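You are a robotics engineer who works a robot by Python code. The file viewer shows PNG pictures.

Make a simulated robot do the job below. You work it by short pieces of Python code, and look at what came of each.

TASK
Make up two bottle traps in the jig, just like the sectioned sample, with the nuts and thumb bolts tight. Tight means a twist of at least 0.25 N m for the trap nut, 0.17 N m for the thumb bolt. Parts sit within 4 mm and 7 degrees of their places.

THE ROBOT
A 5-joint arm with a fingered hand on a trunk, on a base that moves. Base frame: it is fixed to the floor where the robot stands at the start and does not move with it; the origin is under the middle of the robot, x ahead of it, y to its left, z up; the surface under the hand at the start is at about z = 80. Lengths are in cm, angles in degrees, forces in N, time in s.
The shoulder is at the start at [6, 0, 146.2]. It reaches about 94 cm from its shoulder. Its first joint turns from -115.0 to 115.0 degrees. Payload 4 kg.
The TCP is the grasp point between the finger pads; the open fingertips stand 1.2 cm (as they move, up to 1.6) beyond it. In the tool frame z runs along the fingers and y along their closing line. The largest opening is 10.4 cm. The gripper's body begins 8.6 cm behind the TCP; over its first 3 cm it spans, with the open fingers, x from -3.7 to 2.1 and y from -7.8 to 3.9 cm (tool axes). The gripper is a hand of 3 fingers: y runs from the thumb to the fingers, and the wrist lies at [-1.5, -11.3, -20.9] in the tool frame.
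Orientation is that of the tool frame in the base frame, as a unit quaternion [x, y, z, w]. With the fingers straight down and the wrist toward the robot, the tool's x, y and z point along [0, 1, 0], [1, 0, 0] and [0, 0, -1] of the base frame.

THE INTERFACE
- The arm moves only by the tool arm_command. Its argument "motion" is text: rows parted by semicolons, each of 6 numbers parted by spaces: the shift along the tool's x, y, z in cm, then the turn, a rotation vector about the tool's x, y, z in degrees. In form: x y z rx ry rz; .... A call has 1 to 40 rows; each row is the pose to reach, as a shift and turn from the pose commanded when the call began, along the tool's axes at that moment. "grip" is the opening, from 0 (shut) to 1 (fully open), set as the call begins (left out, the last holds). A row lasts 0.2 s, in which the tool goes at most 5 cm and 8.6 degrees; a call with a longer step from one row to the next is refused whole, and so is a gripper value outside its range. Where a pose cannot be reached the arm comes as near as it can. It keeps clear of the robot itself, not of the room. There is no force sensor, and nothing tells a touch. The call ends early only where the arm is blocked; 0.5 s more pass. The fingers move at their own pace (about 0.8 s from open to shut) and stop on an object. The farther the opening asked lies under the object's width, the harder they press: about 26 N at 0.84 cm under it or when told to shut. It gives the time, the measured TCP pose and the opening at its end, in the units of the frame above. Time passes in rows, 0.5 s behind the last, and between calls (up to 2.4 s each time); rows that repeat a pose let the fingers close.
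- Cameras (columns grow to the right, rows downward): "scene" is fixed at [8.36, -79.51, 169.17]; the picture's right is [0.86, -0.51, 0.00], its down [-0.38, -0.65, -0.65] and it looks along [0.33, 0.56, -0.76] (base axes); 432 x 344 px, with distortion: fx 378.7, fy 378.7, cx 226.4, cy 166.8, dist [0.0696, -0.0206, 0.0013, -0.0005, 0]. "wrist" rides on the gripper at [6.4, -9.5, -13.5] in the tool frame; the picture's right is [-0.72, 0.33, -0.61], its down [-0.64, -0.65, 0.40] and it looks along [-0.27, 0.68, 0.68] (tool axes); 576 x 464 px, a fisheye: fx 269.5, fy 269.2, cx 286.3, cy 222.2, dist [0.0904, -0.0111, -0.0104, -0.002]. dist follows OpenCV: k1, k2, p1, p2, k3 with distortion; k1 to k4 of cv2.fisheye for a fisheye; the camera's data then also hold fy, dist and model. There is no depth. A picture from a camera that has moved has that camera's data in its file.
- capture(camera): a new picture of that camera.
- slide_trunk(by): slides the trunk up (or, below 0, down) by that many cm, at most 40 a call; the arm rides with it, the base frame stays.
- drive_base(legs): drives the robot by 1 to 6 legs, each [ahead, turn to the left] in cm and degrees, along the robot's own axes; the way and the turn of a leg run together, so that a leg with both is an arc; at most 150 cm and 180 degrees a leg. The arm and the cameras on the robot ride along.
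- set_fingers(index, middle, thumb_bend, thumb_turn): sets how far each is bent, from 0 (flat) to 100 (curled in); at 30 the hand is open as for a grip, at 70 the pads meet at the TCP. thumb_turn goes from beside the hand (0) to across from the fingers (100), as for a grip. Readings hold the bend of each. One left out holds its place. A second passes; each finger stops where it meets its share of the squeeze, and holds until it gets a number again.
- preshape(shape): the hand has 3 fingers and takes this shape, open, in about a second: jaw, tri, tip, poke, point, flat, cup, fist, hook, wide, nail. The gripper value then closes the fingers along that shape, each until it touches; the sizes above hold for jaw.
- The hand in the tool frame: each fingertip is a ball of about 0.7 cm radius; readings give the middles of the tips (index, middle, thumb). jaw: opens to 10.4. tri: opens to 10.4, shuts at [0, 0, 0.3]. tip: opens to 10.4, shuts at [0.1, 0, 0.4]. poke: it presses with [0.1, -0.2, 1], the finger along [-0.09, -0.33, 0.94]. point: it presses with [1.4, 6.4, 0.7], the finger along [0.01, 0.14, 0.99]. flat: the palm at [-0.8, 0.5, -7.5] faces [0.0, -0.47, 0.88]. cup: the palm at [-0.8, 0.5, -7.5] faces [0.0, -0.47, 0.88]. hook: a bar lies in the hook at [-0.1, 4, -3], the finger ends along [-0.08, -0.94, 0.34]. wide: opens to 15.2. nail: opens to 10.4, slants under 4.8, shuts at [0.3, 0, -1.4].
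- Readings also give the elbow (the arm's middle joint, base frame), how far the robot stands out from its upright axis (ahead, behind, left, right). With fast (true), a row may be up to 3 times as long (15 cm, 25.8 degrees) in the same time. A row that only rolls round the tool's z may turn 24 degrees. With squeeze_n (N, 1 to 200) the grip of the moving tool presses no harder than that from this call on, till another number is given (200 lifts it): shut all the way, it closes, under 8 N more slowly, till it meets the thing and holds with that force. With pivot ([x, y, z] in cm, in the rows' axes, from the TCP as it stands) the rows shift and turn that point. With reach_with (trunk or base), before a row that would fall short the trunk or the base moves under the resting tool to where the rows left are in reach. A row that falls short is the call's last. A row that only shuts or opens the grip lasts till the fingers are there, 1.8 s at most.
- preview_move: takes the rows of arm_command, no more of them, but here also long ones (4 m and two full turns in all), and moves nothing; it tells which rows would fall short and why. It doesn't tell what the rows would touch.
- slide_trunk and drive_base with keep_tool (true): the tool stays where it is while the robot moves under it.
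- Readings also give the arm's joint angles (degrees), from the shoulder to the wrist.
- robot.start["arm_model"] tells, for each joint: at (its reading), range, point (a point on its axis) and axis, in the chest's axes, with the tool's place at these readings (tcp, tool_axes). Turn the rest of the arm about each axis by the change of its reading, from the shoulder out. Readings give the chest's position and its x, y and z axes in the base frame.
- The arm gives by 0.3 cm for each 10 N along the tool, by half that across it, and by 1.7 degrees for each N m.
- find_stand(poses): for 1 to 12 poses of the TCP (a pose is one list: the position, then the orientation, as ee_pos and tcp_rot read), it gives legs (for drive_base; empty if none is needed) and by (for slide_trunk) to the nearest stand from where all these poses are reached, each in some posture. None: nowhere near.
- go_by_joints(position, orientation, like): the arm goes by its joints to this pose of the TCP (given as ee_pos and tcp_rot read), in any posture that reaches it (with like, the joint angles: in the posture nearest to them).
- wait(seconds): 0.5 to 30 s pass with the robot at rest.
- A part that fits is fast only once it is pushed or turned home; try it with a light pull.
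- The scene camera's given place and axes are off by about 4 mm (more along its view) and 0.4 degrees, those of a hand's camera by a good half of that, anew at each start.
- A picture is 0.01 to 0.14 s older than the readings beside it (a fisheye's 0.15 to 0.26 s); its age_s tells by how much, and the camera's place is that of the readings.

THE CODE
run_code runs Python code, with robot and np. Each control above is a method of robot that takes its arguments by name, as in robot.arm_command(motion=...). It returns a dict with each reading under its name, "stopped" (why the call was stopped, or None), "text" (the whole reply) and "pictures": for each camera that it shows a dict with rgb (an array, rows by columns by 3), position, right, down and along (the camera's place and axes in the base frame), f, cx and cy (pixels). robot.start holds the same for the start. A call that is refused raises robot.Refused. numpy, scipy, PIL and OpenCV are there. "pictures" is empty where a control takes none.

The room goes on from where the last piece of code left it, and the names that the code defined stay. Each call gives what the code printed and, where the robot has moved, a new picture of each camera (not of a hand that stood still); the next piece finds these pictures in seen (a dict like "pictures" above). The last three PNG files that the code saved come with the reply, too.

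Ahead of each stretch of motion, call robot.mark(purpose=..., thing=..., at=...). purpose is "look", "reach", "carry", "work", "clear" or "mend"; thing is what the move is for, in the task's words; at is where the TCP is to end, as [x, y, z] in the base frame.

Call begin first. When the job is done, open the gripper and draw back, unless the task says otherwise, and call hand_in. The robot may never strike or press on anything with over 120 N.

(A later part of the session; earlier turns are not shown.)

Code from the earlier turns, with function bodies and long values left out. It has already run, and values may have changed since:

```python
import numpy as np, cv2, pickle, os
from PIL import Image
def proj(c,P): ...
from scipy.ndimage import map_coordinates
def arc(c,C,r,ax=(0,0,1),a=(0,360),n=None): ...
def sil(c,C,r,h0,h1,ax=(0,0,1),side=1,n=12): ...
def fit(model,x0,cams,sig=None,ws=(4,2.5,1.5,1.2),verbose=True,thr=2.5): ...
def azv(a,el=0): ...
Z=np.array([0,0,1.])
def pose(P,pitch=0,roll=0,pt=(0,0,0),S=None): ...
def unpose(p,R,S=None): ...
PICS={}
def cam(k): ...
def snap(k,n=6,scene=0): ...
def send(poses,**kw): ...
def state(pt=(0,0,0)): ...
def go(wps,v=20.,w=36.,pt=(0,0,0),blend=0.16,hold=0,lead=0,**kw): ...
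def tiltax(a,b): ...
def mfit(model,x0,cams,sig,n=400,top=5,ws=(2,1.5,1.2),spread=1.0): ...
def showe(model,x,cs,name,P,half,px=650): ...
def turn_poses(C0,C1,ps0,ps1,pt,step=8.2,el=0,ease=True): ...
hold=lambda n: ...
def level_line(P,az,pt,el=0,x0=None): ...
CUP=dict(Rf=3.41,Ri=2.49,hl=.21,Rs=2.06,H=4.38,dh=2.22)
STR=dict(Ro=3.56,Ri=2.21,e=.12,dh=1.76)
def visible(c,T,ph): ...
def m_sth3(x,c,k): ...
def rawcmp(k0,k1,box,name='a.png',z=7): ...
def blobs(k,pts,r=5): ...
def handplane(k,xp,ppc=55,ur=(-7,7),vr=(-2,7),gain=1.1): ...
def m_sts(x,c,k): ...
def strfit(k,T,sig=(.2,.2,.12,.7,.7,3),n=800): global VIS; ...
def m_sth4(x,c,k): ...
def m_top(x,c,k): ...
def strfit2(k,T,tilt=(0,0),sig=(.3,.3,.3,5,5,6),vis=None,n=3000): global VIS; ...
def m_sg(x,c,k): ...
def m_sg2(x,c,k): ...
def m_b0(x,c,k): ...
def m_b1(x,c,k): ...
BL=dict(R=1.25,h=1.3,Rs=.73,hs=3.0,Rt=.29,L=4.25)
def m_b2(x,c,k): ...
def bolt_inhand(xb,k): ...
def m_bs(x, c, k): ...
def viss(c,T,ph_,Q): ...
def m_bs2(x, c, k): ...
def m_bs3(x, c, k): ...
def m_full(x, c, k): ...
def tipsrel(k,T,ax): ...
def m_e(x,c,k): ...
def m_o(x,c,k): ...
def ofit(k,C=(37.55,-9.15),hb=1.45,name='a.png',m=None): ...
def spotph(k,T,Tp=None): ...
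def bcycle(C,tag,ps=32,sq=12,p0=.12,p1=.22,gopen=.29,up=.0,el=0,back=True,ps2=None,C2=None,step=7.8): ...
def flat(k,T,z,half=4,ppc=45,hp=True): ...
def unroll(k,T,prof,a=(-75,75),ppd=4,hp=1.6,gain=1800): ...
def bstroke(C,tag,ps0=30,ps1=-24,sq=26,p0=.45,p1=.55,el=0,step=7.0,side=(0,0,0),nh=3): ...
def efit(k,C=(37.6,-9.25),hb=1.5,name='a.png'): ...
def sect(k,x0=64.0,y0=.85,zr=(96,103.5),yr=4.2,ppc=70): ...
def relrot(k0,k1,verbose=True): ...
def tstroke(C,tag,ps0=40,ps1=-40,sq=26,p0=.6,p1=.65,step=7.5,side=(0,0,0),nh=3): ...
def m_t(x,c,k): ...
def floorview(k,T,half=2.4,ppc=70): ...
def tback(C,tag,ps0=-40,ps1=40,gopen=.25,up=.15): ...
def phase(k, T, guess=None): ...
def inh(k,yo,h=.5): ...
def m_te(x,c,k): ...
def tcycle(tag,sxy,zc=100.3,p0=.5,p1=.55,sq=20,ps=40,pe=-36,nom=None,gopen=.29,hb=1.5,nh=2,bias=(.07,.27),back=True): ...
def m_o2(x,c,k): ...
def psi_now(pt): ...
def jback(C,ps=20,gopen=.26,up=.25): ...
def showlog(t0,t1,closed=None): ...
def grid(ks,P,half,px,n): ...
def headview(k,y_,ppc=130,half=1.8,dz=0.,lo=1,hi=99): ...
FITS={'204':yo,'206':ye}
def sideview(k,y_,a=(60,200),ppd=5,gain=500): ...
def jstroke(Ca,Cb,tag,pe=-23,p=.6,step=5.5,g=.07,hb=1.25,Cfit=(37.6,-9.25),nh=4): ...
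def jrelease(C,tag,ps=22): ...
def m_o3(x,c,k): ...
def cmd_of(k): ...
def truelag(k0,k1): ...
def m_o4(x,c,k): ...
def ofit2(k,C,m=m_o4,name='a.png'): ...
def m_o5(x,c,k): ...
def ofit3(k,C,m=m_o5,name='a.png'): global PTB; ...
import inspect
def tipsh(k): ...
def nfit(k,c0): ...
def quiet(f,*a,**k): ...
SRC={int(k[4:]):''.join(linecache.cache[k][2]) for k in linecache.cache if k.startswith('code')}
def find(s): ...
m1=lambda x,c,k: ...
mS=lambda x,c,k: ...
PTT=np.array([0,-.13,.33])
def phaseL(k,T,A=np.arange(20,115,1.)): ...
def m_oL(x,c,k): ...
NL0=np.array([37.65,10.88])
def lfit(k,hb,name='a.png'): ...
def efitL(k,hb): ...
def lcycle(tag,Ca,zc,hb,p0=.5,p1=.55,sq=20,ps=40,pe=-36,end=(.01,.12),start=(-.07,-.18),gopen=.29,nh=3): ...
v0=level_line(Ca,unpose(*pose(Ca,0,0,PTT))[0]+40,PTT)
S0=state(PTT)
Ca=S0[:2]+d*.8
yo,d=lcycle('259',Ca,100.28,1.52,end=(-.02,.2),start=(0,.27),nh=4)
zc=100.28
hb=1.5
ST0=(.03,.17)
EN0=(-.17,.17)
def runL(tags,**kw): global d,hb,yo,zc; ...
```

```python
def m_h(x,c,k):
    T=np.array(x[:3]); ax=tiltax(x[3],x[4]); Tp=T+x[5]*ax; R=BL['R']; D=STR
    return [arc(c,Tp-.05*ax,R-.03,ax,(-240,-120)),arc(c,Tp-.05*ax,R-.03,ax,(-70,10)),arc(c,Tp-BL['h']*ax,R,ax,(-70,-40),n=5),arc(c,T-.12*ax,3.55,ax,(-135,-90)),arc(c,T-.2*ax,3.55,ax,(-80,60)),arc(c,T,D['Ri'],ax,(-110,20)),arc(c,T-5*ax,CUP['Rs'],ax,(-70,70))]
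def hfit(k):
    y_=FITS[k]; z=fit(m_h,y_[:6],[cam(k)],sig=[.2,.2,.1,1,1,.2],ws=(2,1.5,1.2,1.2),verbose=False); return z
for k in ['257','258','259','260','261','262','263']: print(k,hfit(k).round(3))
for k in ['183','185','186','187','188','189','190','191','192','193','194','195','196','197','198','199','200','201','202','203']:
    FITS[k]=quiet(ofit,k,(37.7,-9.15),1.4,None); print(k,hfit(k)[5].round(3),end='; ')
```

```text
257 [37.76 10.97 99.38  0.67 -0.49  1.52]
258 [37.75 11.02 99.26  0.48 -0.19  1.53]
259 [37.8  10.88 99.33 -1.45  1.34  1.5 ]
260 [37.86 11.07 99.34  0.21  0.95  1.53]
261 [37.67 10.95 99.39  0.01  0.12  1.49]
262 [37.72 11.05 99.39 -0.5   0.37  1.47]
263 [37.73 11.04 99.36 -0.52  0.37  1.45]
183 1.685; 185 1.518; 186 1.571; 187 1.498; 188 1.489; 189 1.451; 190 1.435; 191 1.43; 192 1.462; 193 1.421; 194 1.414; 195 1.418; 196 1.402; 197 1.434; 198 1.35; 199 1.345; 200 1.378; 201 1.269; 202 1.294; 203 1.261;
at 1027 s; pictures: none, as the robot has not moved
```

```python
hb=1.45; zc=100.27; ST0=(.07,.17); EN0=(-.14,.19)
runL(['264','265','266','267','268'],p0=.55,p1=.62)
for k in ['264','265','266','267','268']:
    if k in FITS: print(k,hfit(k).round(3))
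Image.fromarray(grid([k for k in ['264e','265e','266e','267e','268e'] if k in PICS],[37.7,10.9,99.8],4.2,380,5)).save('b.png')
```

```text
t 1030.8 stop=None p [ 37.71  10.74 100.13] off [ 0.13 -0.14  0.19] rot [-0.32 -0.31  0.23] w 2.12 bend [64.0, 100.0, 61.0, 99.0] tips [[0.09, 1.55, 0.35], [-0.92, -0.25, -5.83], [0.4, -1.67, 0.21]]
   264e axis [37.94 11.4 ] axis in hand [ 0.47 -0.    0.59] ball h 0.60 phase (57, 0.72) w 2.12
t 1033.2 stop=None p [ 37.61  11.19 100.51] off [-0.04 -0.06 -0.04] rot [ 0.01 -0.27 -0.05] w 3.17 bend [58.0, 93.0, 58.0, 100.0] tips [[0.01, 2.18, 0.35], [-0.96, -0.34, -4.76], [-0.01, -2.35, 0.33]]
== 264 height 1.410 top [37.6  10.92 99.19] scene [37.69 10.76] head - pinch [-0.09 -0.05] ball h 1.04
t 1037.0 stop=None p [ 37.66  10.67 100.09] off [ 0.08 -0.21  0.17] rot [-0.15 -0.37  0.18] w 2.18 bend [63.0, 100.0, 61.0, 99.0] tips [[0.22, 1.53, 0.41], [-0.87, -0.16, -5.8], [0.52, -1.73, 0.23]]
   265e axis [37.73 11.19] axis in hand [ 0.32 -0.11  0.5 ] ball h 0.55 phase (46, 0.73) w 2.18
t 1039.4 stop=None p [ 37.61  11.18 100.61] off [-0.04 -0.07  0.08] rot [-0.02 -0.4   0.27] w 3.21 bend [59.0, 96.0, 57.0, 100.0] tips [[0.22, 2.12, 0.35], [-0.89, -0.41, -5.24], [0.22, -2.19, 0.22]]
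== 265 height 1.423 top [37.62 11.08 99.26] scene [37.65 10.83] head - pinch [-0.07  0.1 ] ball h 1.07
t 1043.2 stop=None p [ 37.54  10.65 100.19] off [-0.04 -0.23  0.28] rot [-0.09 -0.53  0.12] w 2.20 bend [64.0, 100.0, 61.0, 100.0] tips [[-0.04, 1.52, 0.27], [-0.8, -0.23, -5.89], [0.27, -1.82, 0.2]]
   266e axis [37.69 10.99] axis in hand [0.19 0.03 0.43] ball h 0.63 phase (45, 0.77) w 2.2
t 1045.6 stop=None p [ 37.76  11.12 100.62] off [ 0.11 -0.13  0.1 ] rot [-0.37 -0.4   0.22] w 3.32 bend [58.0, 94.0, 58.0, 100.0] tips [[-0.03, 2.33, 0.4], [-0.85, -0.3, -4.76], [0.08, -2.3, 0.28]]
== 266 height 1.422 top [37.86 10.99 99.33] scene [37.72 10.73] head - pinch [0.03 0.08] ball h 1.01
t 1049.3 stop=None p [ 37.69  10.81 100.  ] off [ 0.11 -0.07  0.1 ] rot [-0.33 -0.06  0.22] w 2.29 bend [63.0, 100.0, 62.0, 100.0] tips [[0.14, 1.64, 0.32], [-0.76, -0.23, -5.84], [0.04, -1.58, 0.18]]
   267e axis [37.86 11.34] axis in hand [ 0.36 -0.01  0.52] ball h 0.44 phase (44, 0.86) w 2.29
t 1051.7 stop=None p [ 37.71  11.15 100.67] off [ 0.06 -0.1   0.15] rot [-0.11 -0.52  0.01] w 2.84 bend [62.0, 100.0, 59.0, 100.0] tips [[0.05, 1.8, 0.25], [-0.76, -0.23, -5.84], [0.16, -1.95, 0.16]]
== 267 height 1.401 top [38.2  10.8  99.31] scene [38.14 10.62] head - pinch [ 0.42 -0.16] ball h 1.08
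STOP
264 [37.61 10.91 99.17 -0.66  0.59  1.42]
265 [37.59 11.07 99.28 -0.56  0.32  1.42]
266 [37.81 10.98 99.37 -0.75  0.35  1.41]
267 [38.18 10.79 99.33  0.29  0.32  1.4 ]
at 1052 s; pictures: scene, wrist, a.png, b.png
```

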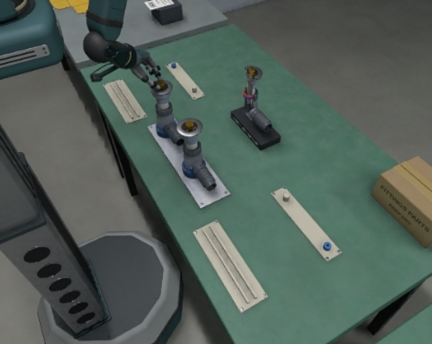

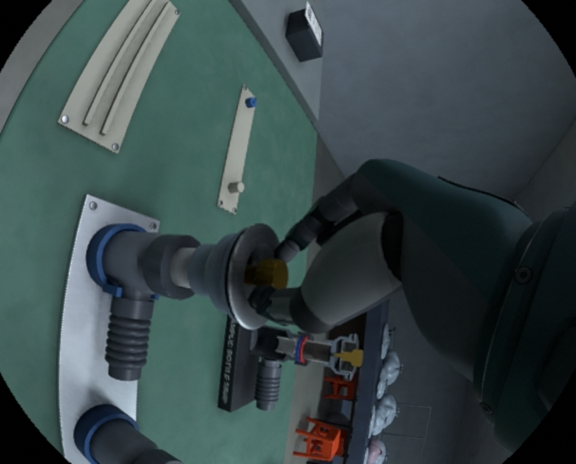

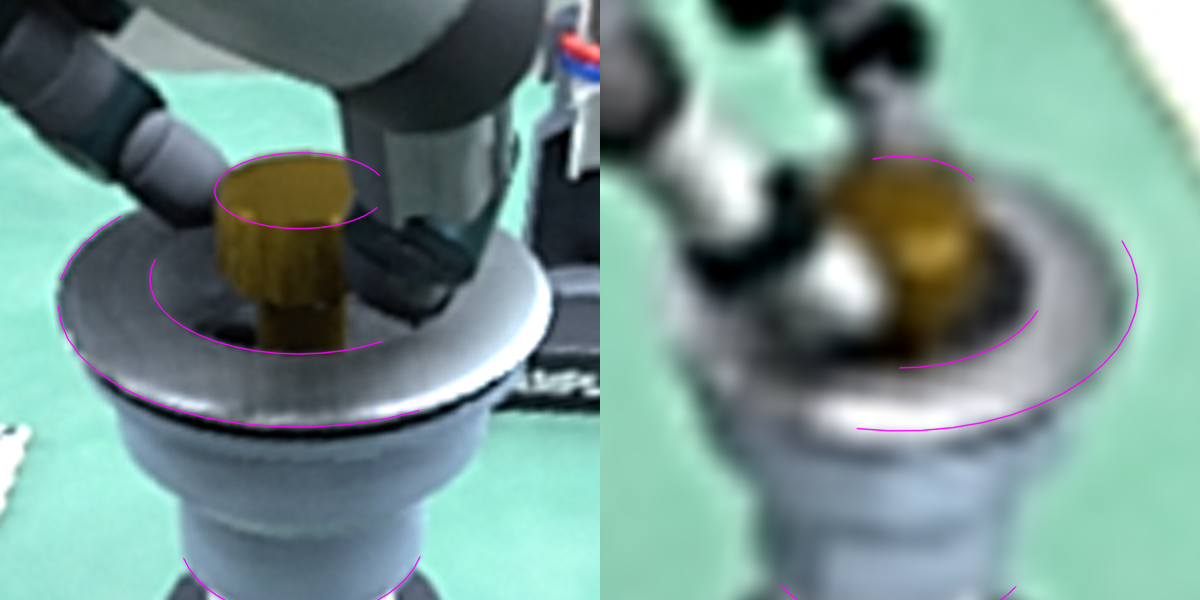

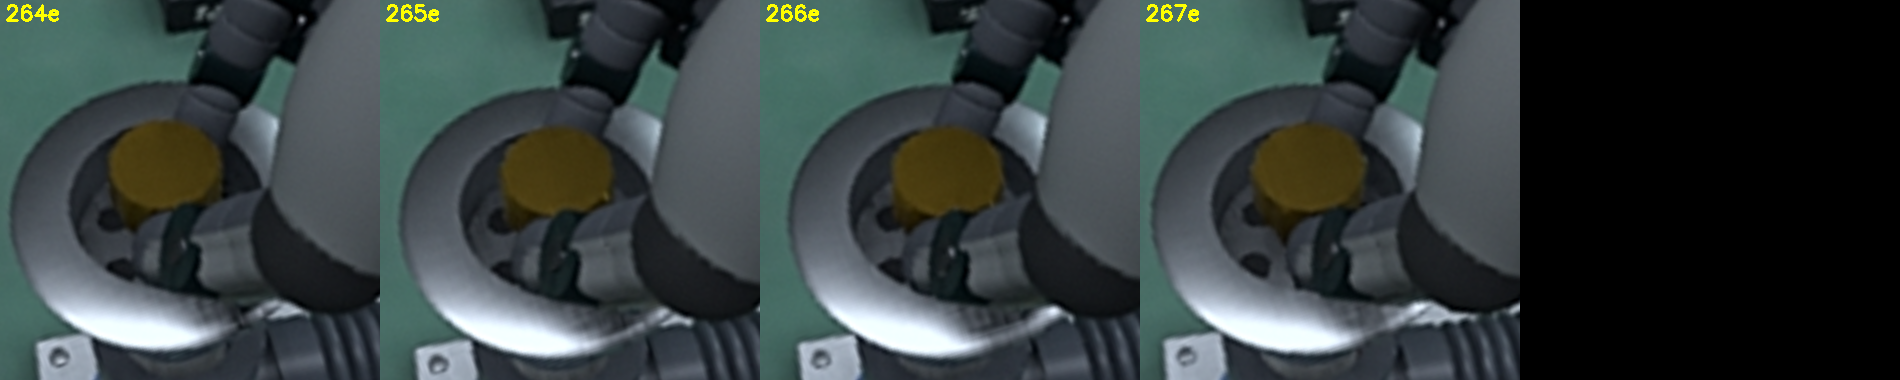

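```python
S0=state(PTT); Ca=np.r_[S0[:2]+d*.9,100.27]
r=send(hold(1)+[pose(Ca,*S0[3:],PTT)]*2,grip=.31)
zc=100.27; hb=1.39; d=np.zeros(2); EN0=(-.14,.15)
runL(['268'],p0=.45,p1=.5,sq=18)
print(hfit('268').round(3))
```

```text
t 1052.5 stop=None p [ 38.07  11.19 100.57] off [0.04 0.08 0.02] rot [ 0.2  -0.36  0.1 ] w 3.06 bend [62.0, 100.0, 58.0, 100.0] tips [[0.24, 1.75, 0.34], [-0.76, -0.23, -5.84], [0.15, -1.99, 0.19]]
t 1056.5 stop=None p [ 37.76  10.56 100.25] off [ 0.18 -0.28  0.19] rot [ 0.23 -0.27 -0.53] w 0.30 bend [72.0, 97.0, 74.0, 100.0] tips [[1.02, 0.2, 0.25], [-0.89, -0.41, -5.38], [-0.05, 0.39, -0.09]]
   268e axis [38.06 11.24] axis in hand [0.5  0.04 0.61] ball h 0.71 phase (48, 0.01) w 0.3
t 1059.9 stop=None p [ 37.62  11.05 100.58] off [-0.03 -0.2   0.03] rot [-0.11 -0.33  0.21] w 3.08 bend [58.0, 93.0, 58.0, 100.0] tips [[-0.03, 2.24, 0.35], [-0.94, -0.35, -4.73], [0.06, -2.35, 0.29]]
== 268 height 1.396 top [37.89 10.83 99.26] scene [37.81 10.68] head - pinch [0.19 0.04] ball h 1.04
STOP
[37.9  10.81 99.25 -0.42 -0.15  1.41]
at 1060 s; pictures: scene, wrist, a.png
```

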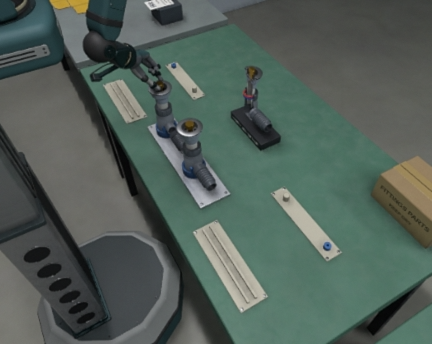

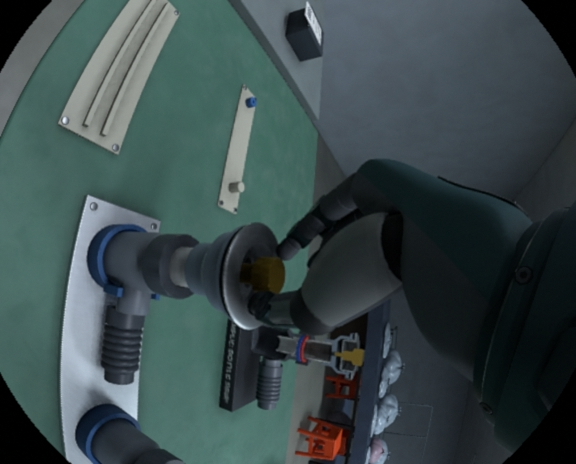

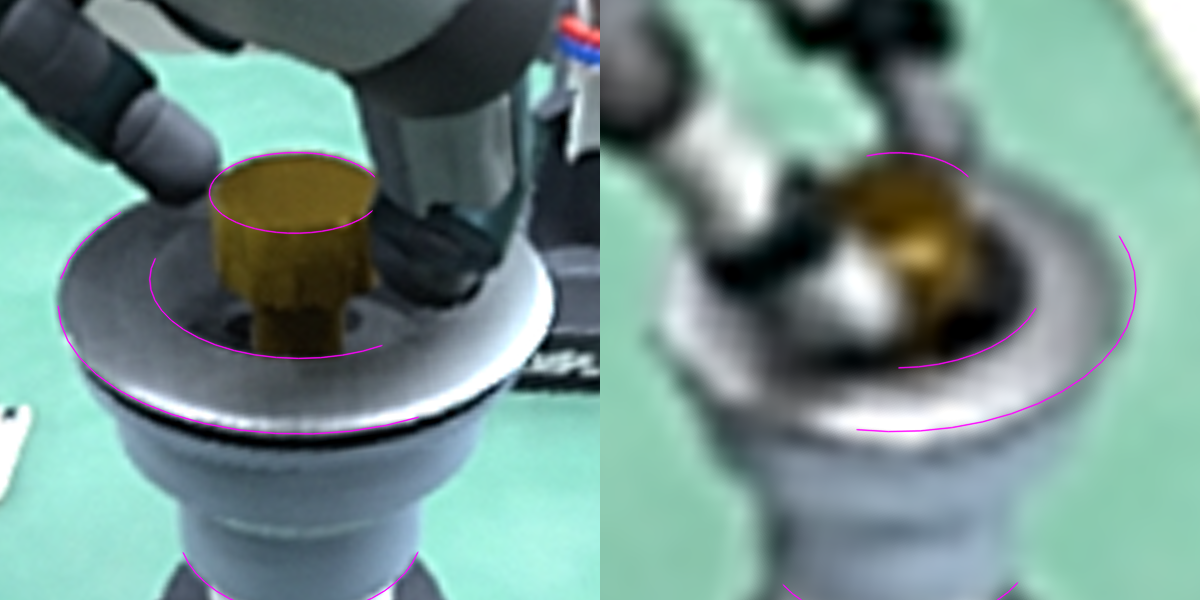

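```python
Image.fromarray(np.vstack([grid(['263','267','268'],[37.6,8,85],9,600,3),grid(['s263','s267','s268'],[37.6,8,87],9,600,3)])).save('a.png')
Image.fromarray(grid(['267e','268e','s267e','s268e'],[37.6,9,93],10,600,2)).save('b.png')
```

```text
at 1060 s; pictures: a.png, b.png
```

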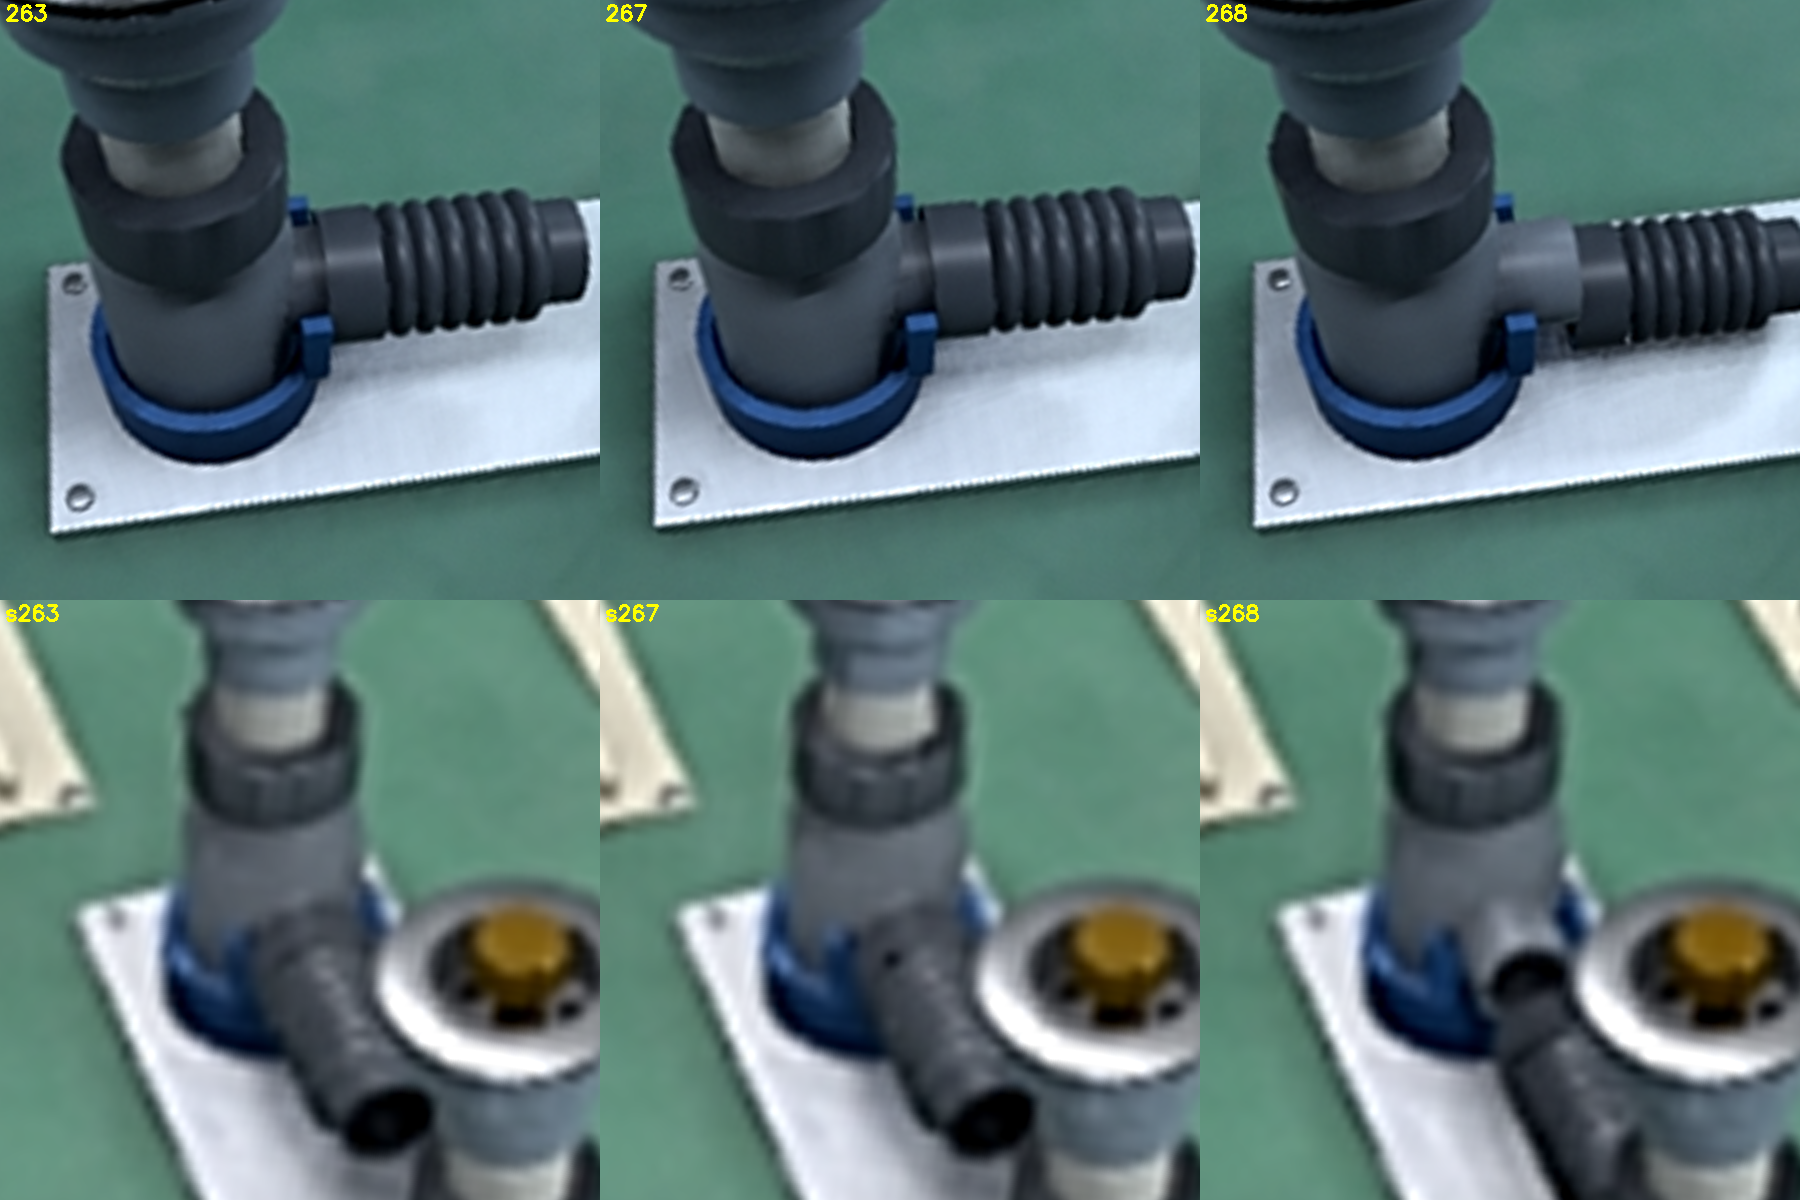

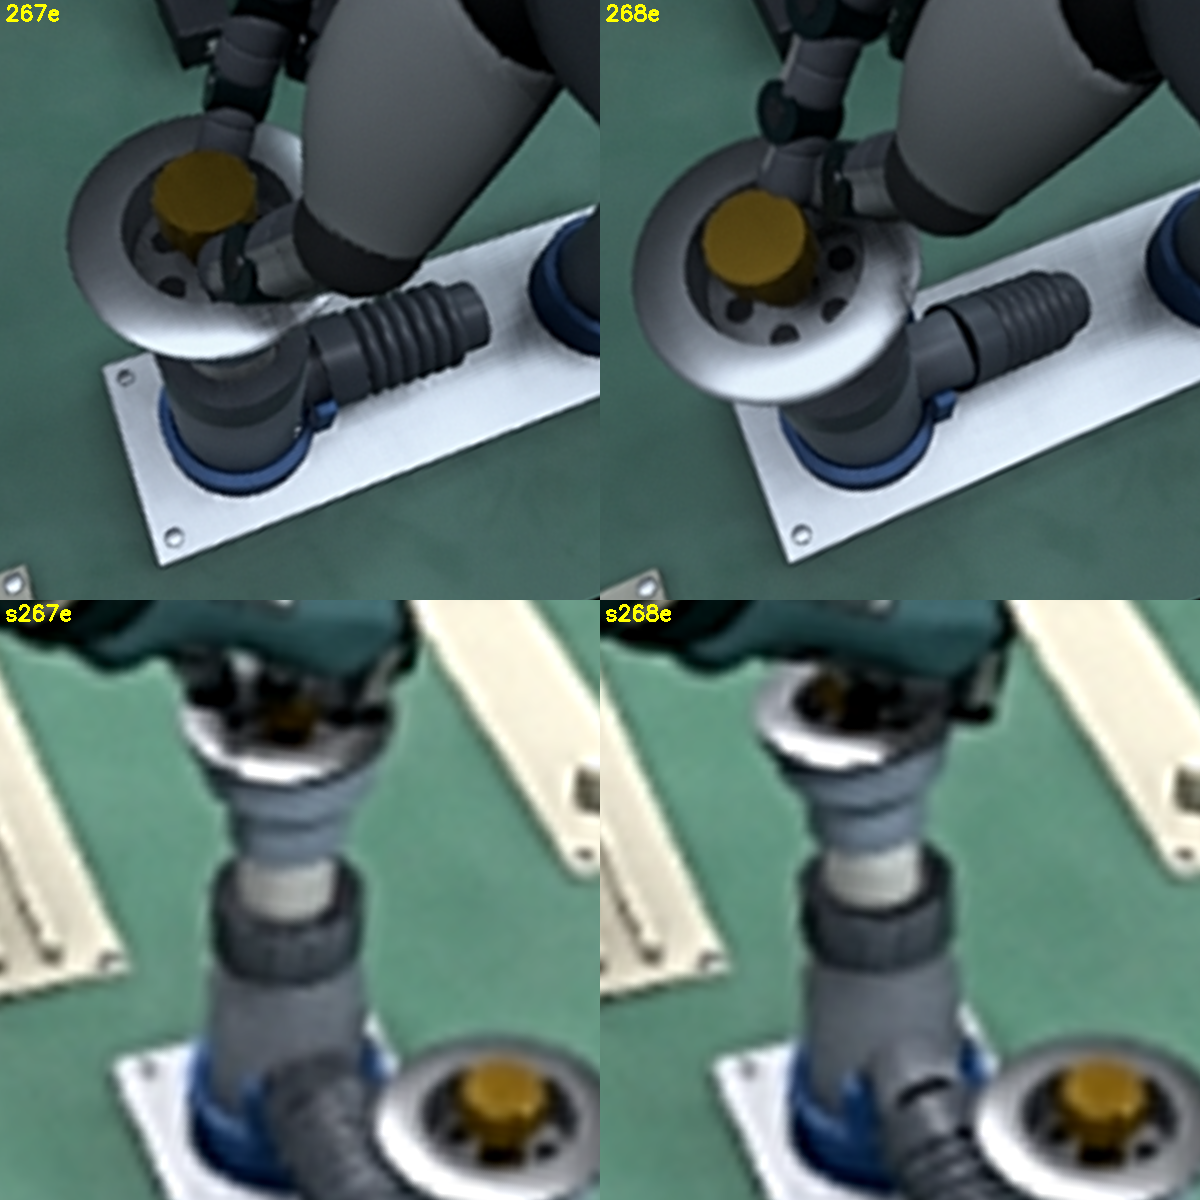

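```python
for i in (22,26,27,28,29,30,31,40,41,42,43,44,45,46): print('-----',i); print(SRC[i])
showlog(14,60)
```

```text
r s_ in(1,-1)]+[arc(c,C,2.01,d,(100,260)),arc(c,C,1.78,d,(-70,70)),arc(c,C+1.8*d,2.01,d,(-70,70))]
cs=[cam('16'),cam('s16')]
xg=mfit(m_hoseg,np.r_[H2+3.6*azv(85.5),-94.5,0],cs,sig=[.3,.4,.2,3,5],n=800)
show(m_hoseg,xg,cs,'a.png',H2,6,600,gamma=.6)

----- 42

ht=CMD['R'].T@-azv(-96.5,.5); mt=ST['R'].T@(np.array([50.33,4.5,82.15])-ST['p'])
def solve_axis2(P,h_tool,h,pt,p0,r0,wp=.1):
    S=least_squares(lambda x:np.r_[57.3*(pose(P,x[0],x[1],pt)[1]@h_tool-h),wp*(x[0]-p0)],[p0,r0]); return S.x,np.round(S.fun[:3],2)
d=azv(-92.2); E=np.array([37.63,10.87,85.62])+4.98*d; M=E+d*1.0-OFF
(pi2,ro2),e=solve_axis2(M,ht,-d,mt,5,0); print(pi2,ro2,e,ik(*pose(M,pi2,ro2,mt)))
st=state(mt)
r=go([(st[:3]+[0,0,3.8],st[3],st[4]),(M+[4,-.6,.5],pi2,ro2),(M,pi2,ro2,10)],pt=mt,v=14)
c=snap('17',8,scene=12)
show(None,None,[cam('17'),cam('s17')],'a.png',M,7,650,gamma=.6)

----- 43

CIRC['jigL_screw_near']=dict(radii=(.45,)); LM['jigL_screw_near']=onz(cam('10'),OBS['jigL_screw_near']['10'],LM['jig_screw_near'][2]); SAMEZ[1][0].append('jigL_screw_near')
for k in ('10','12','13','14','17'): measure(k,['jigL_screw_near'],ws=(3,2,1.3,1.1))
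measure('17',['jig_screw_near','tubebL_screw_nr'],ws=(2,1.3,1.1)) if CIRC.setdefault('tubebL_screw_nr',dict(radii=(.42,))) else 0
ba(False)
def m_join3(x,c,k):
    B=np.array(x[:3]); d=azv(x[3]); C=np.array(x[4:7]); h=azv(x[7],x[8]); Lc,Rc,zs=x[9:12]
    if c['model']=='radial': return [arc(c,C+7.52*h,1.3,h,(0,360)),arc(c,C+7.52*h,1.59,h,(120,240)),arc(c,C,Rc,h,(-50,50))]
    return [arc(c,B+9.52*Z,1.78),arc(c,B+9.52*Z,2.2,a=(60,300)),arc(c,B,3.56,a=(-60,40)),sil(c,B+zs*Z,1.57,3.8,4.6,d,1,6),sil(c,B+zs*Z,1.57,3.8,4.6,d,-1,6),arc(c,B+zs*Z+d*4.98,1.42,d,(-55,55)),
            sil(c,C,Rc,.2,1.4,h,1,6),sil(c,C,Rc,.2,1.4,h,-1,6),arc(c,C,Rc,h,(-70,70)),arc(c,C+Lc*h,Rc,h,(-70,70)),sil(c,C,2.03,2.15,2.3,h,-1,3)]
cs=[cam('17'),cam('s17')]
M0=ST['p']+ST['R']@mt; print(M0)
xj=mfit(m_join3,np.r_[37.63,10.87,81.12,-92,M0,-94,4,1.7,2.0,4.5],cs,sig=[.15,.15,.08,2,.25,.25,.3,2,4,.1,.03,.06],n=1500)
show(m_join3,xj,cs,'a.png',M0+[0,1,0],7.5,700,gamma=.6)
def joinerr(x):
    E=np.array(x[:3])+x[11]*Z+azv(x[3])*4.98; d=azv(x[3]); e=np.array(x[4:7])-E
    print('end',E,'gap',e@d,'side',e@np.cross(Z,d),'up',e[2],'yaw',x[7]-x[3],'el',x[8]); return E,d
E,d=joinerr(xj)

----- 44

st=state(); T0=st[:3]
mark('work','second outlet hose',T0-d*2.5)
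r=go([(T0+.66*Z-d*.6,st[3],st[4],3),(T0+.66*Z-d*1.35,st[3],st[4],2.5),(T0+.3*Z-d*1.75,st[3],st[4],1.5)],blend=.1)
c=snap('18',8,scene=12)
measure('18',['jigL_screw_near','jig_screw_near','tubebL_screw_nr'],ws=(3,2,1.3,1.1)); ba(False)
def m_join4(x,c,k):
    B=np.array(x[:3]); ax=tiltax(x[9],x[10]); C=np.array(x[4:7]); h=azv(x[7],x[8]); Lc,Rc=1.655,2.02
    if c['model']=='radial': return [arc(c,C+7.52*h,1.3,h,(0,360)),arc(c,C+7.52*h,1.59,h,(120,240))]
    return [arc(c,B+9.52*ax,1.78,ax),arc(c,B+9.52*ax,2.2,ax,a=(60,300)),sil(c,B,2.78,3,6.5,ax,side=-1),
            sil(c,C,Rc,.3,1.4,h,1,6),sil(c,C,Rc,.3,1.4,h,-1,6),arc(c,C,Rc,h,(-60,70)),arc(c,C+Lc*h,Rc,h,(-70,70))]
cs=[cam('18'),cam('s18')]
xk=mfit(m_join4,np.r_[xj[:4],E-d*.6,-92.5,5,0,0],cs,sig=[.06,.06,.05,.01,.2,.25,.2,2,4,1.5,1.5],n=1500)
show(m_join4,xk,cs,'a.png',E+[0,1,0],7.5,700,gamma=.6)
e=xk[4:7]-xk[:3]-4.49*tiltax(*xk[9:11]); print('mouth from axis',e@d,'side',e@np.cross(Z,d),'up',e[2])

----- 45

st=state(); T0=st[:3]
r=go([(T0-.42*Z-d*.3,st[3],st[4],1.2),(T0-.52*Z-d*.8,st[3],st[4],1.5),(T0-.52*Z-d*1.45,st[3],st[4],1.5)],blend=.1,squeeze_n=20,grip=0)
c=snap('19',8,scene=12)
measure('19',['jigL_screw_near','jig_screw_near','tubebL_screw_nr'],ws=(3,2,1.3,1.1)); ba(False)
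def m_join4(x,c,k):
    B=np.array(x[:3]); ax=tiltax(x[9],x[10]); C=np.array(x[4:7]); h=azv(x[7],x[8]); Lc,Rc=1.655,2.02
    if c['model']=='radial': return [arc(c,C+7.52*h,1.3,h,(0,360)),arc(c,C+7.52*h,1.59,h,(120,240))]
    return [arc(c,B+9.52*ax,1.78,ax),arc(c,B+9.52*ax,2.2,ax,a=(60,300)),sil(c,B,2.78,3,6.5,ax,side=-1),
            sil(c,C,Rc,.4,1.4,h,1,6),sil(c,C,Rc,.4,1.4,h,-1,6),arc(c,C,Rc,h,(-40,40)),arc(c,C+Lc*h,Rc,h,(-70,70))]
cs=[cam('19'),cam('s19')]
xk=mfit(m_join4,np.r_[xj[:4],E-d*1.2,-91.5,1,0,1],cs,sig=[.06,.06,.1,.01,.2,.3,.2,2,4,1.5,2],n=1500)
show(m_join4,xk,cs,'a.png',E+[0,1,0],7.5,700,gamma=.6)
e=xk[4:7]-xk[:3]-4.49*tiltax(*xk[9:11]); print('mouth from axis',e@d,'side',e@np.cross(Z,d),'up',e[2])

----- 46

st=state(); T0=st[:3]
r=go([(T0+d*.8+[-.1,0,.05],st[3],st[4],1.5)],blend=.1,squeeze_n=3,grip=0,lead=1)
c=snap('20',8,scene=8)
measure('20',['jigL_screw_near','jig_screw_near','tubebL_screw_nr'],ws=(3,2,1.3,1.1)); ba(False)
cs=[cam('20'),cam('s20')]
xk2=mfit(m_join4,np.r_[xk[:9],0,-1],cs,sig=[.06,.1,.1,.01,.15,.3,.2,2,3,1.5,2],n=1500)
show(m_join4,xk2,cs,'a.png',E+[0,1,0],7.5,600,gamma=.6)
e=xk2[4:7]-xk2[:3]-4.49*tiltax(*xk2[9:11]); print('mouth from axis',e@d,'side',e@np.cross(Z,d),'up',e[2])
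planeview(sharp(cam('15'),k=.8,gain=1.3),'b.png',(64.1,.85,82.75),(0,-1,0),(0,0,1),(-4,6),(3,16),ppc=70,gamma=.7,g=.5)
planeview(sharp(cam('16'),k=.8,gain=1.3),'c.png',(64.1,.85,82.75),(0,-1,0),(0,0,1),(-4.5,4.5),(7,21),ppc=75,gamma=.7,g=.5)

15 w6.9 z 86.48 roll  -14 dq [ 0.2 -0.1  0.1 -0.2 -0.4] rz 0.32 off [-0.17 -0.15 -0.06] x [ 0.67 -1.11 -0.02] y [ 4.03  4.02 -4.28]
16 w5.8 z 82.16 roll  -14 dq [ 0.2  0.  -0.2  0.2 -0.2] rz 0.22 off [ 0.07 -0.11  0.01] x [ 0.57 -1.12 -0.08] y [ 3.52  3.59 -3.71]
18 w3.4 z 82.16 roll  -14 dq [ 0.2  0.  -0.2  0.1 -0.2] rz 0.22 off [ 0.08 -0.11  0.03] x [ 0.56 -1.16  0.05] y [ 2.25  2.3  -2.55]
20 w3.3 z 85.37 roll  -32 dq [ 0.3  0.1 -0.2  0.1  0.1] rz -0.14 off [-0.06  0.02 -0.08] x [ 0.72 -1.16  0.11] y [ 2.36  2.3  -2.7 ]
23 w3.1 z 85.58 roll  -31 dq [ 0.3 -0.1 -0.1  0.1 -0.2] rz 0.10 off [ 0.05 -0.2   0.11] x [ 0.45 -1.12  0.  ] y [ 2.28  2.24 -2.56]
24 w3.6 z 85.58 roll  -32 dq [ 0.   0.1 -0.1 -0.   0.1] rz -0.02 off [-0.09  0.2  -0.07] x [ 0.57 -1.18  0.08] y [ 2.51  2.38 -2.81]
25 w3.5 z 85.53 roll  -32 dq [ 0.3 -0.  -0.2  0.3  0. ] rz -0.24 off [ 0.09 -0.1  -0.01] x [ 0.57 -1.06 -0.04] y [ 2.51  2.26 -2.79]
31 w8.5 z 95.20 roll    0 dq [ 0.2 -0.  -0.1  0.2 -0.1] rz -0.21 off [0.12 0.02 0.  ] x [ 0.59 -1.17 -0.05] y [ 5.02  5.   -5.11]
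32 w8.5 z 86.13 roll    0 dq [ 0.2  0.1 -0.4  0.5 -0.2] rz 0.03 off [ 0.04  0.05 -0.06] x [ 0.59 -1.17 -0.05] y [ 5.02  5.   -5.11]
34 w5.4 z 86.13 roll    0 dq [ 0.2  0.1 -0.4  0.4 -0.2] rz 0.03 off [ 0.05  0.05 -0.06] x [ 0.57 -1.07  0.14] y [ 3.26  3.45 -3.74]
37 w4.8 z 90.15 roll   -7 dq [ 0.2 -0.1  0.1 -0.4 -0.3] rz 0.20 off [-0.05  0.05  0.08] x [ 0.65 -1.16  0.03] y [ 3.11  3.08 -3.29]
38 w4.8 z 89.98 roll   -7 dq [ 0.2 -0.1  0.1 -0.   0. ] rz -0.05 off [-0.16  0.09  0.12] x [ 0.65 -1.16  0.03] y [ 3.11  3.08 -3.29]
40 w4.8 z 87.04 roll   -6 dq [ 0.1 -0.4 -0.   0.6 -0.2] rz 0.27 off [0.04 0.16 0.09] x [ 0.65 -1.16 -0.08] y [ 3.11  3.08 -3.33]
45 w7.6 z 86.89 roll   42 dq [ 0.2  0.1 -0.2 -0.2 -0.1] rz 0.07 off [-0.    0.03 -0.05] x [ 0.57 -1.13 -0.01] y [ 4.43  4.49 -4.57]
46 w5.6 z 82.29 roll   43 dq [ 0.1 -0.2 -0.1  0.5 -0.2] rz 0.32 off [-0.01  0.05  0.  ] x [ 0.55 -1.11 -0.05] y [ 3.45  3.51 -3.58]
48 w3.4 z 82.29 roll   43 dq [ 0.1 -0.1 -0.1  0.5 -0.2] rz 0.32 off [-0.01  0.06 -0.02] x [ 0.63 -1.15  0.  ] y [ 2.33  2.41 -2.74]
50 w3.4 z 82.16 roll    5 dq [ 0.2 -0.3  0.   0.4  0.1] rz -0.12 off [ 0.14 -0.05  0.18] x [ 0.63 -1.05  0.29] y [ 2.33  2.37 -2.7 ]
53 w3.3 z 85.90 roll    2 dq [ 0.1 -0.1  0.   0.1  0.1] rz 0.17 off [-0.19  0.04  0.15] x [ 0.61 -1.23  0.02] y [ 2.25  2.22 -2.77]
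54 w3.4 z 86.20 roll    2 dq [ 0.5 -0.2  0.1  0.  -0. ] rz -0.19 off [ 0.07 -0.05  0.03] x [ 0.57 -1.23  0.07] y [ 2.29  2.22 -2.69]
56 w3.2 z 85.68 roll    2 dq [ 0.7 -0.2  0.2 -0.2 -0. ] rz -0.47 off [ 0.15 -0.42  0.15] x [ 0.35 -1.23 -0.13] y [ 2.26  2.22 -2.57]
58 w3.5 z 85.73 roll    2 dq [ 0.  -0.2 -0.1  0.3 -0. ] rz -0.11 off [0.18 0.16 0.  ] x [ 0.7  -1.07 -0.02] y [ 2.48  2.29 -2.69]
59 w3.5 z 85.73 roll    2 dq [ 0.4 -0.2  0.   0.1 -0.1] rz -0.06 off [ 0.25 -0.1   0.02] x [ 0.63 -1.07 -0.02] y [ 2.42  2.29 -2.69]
at 1060 s; pictures: none, as the robot has not moved
```

```python
Image.fromarray(np.vstack([grid(['16','17','18','19'],[37.6,4,85],8,480,4),grid(['20','s17','s19','s20'],[37.6,4,85],8,480,4)])).save('a.png')
Image.fromarray(np.vstack([grid(['6','7','8','9'],[37.6,-15,85],8,480,4),grid(['10','s7','s8','s9'],[37.6,-15,85],8,480,4)])).save('b.png')
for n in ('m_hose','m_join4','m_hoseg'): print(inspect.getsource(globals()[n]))
```

```text
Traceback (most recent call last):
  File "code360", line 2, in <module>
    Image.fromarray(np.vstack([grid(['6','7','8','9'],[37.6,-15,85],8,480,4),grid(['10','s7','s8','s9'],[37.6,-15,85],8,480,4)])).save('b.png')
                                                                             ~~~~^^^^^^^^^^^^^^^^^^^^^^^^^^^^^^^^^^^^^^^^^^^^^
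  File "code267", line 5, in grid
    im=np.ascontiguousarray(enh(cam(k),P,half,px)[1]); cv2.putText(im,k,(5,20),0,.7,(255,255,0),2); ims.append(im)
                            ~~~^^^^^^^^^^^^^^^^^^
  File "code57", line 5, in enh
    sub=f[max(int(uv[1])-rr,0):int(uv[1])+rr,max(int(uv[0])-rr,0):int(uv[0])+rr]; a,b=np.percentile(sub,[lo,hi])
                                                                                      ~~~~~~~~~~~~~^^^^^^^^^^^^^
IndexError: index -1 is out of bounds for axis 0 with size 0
at 1060 s; pictures: a.png
```

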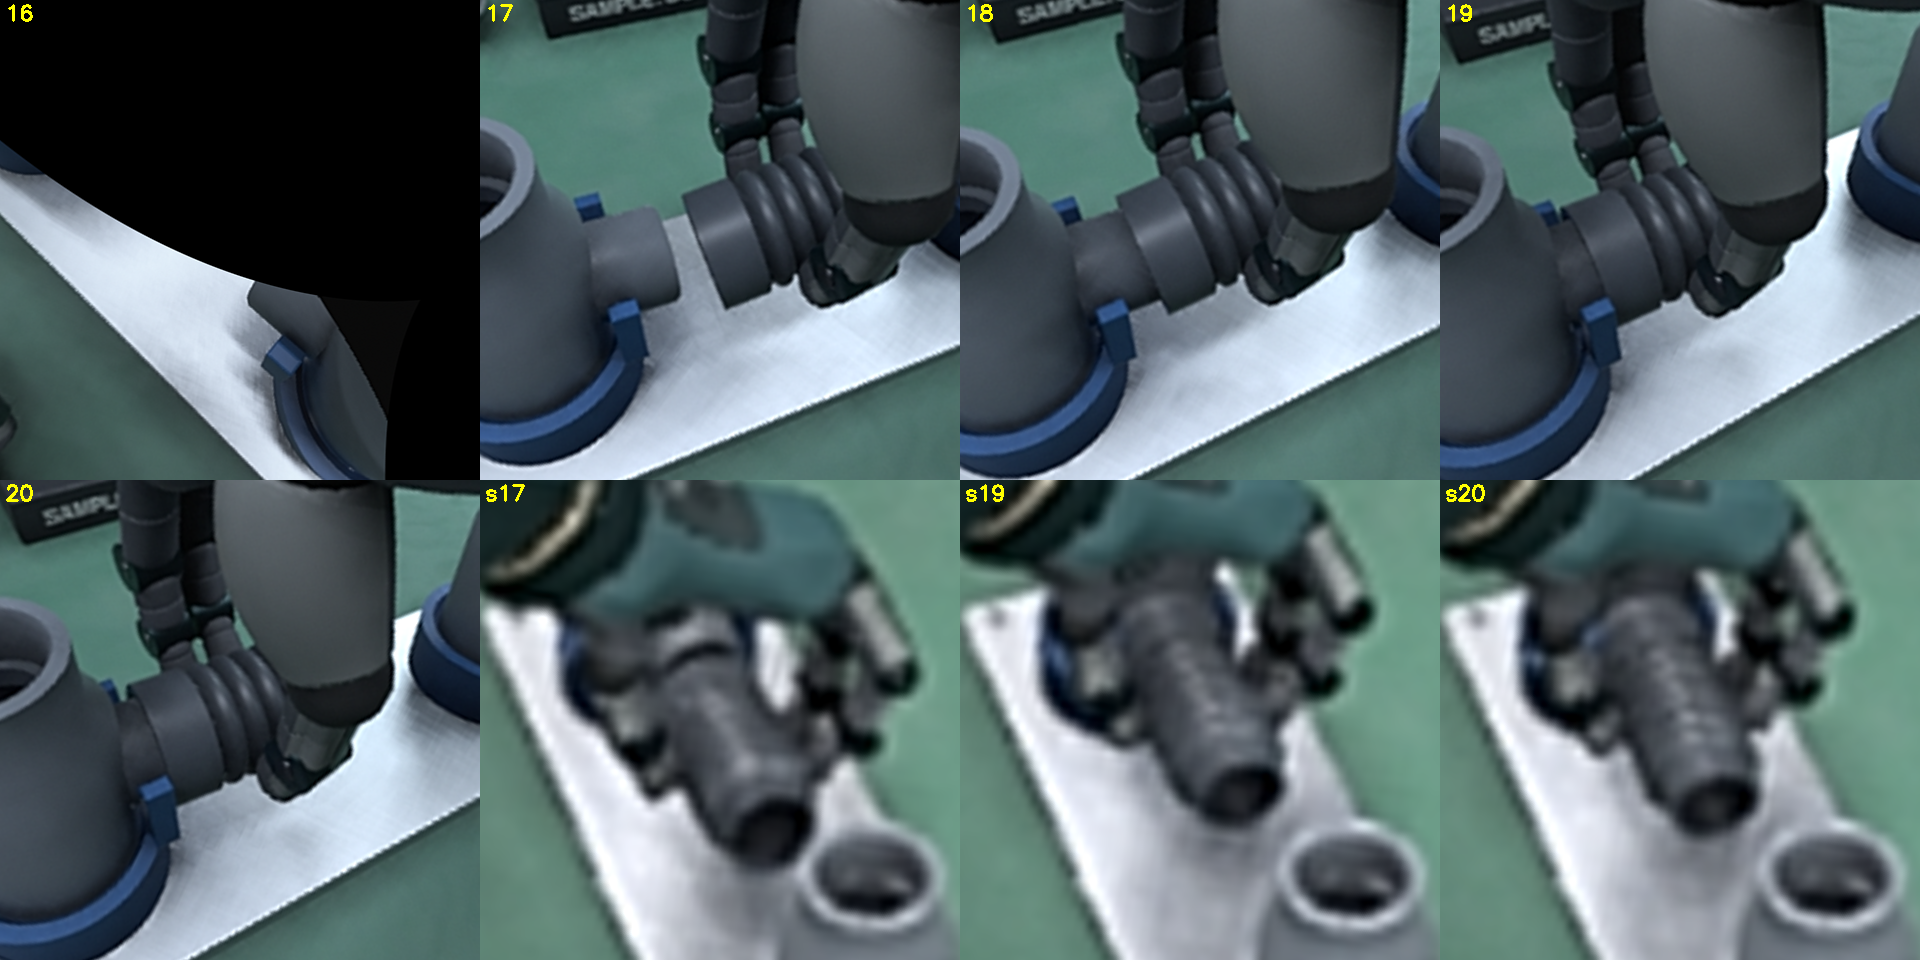

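```python
snap('269',16,scene=24)
def m_hl(x,c,k):
    C=np.array(x[:3]); h=azv(x[3],x[4]); Lc,Rc=1.655,2.02
    if c['model']=='radial': return [sil(c,C,2.02,1.8,5,h,-1,6)]
    return [sil(c,C,Rc,.2,1.5,h,1,6),sil(c,C,Rc,.2,1.5,h,-1,6),arc(c,C,Rc,h,(-80,-30)),arc(c,C+Lc*h,Rc,h,(-70,70)),sil(c,C,1.59,6.6,7.3,h,1,4),sil(c,C,1.59,6.6,7.3,h,-1,4),arc(c,C+7.52*h,1.59,h,(-70,70)),sil(c,C,2.03,2.2,5.8,h,1,8),sil(c,C,2.03,2.2,5.8,h,-1,8)]
cs=[cam('269'),cam('s269')]
xh=mfit(m_hl,[37.7,5.7,83.15,-92,0],cs[:1],sig=[.4,.4,.15,3,3],n=2500)
showe(m_hl,xh,cs,'a.png',[37.7,3,84],6.5,800)
```

```text
fit [38.884, 5.616, 83.227, -90.252, 0.554] sd [0.08, 0.05, 0.12, 0.46, 0.62] med px [[0.05, 0.12, 0.55, 0.4, 0.11, 0.37, 0.12, 0.38, 0.87]]
at 1060 s; pictures: a.png
```

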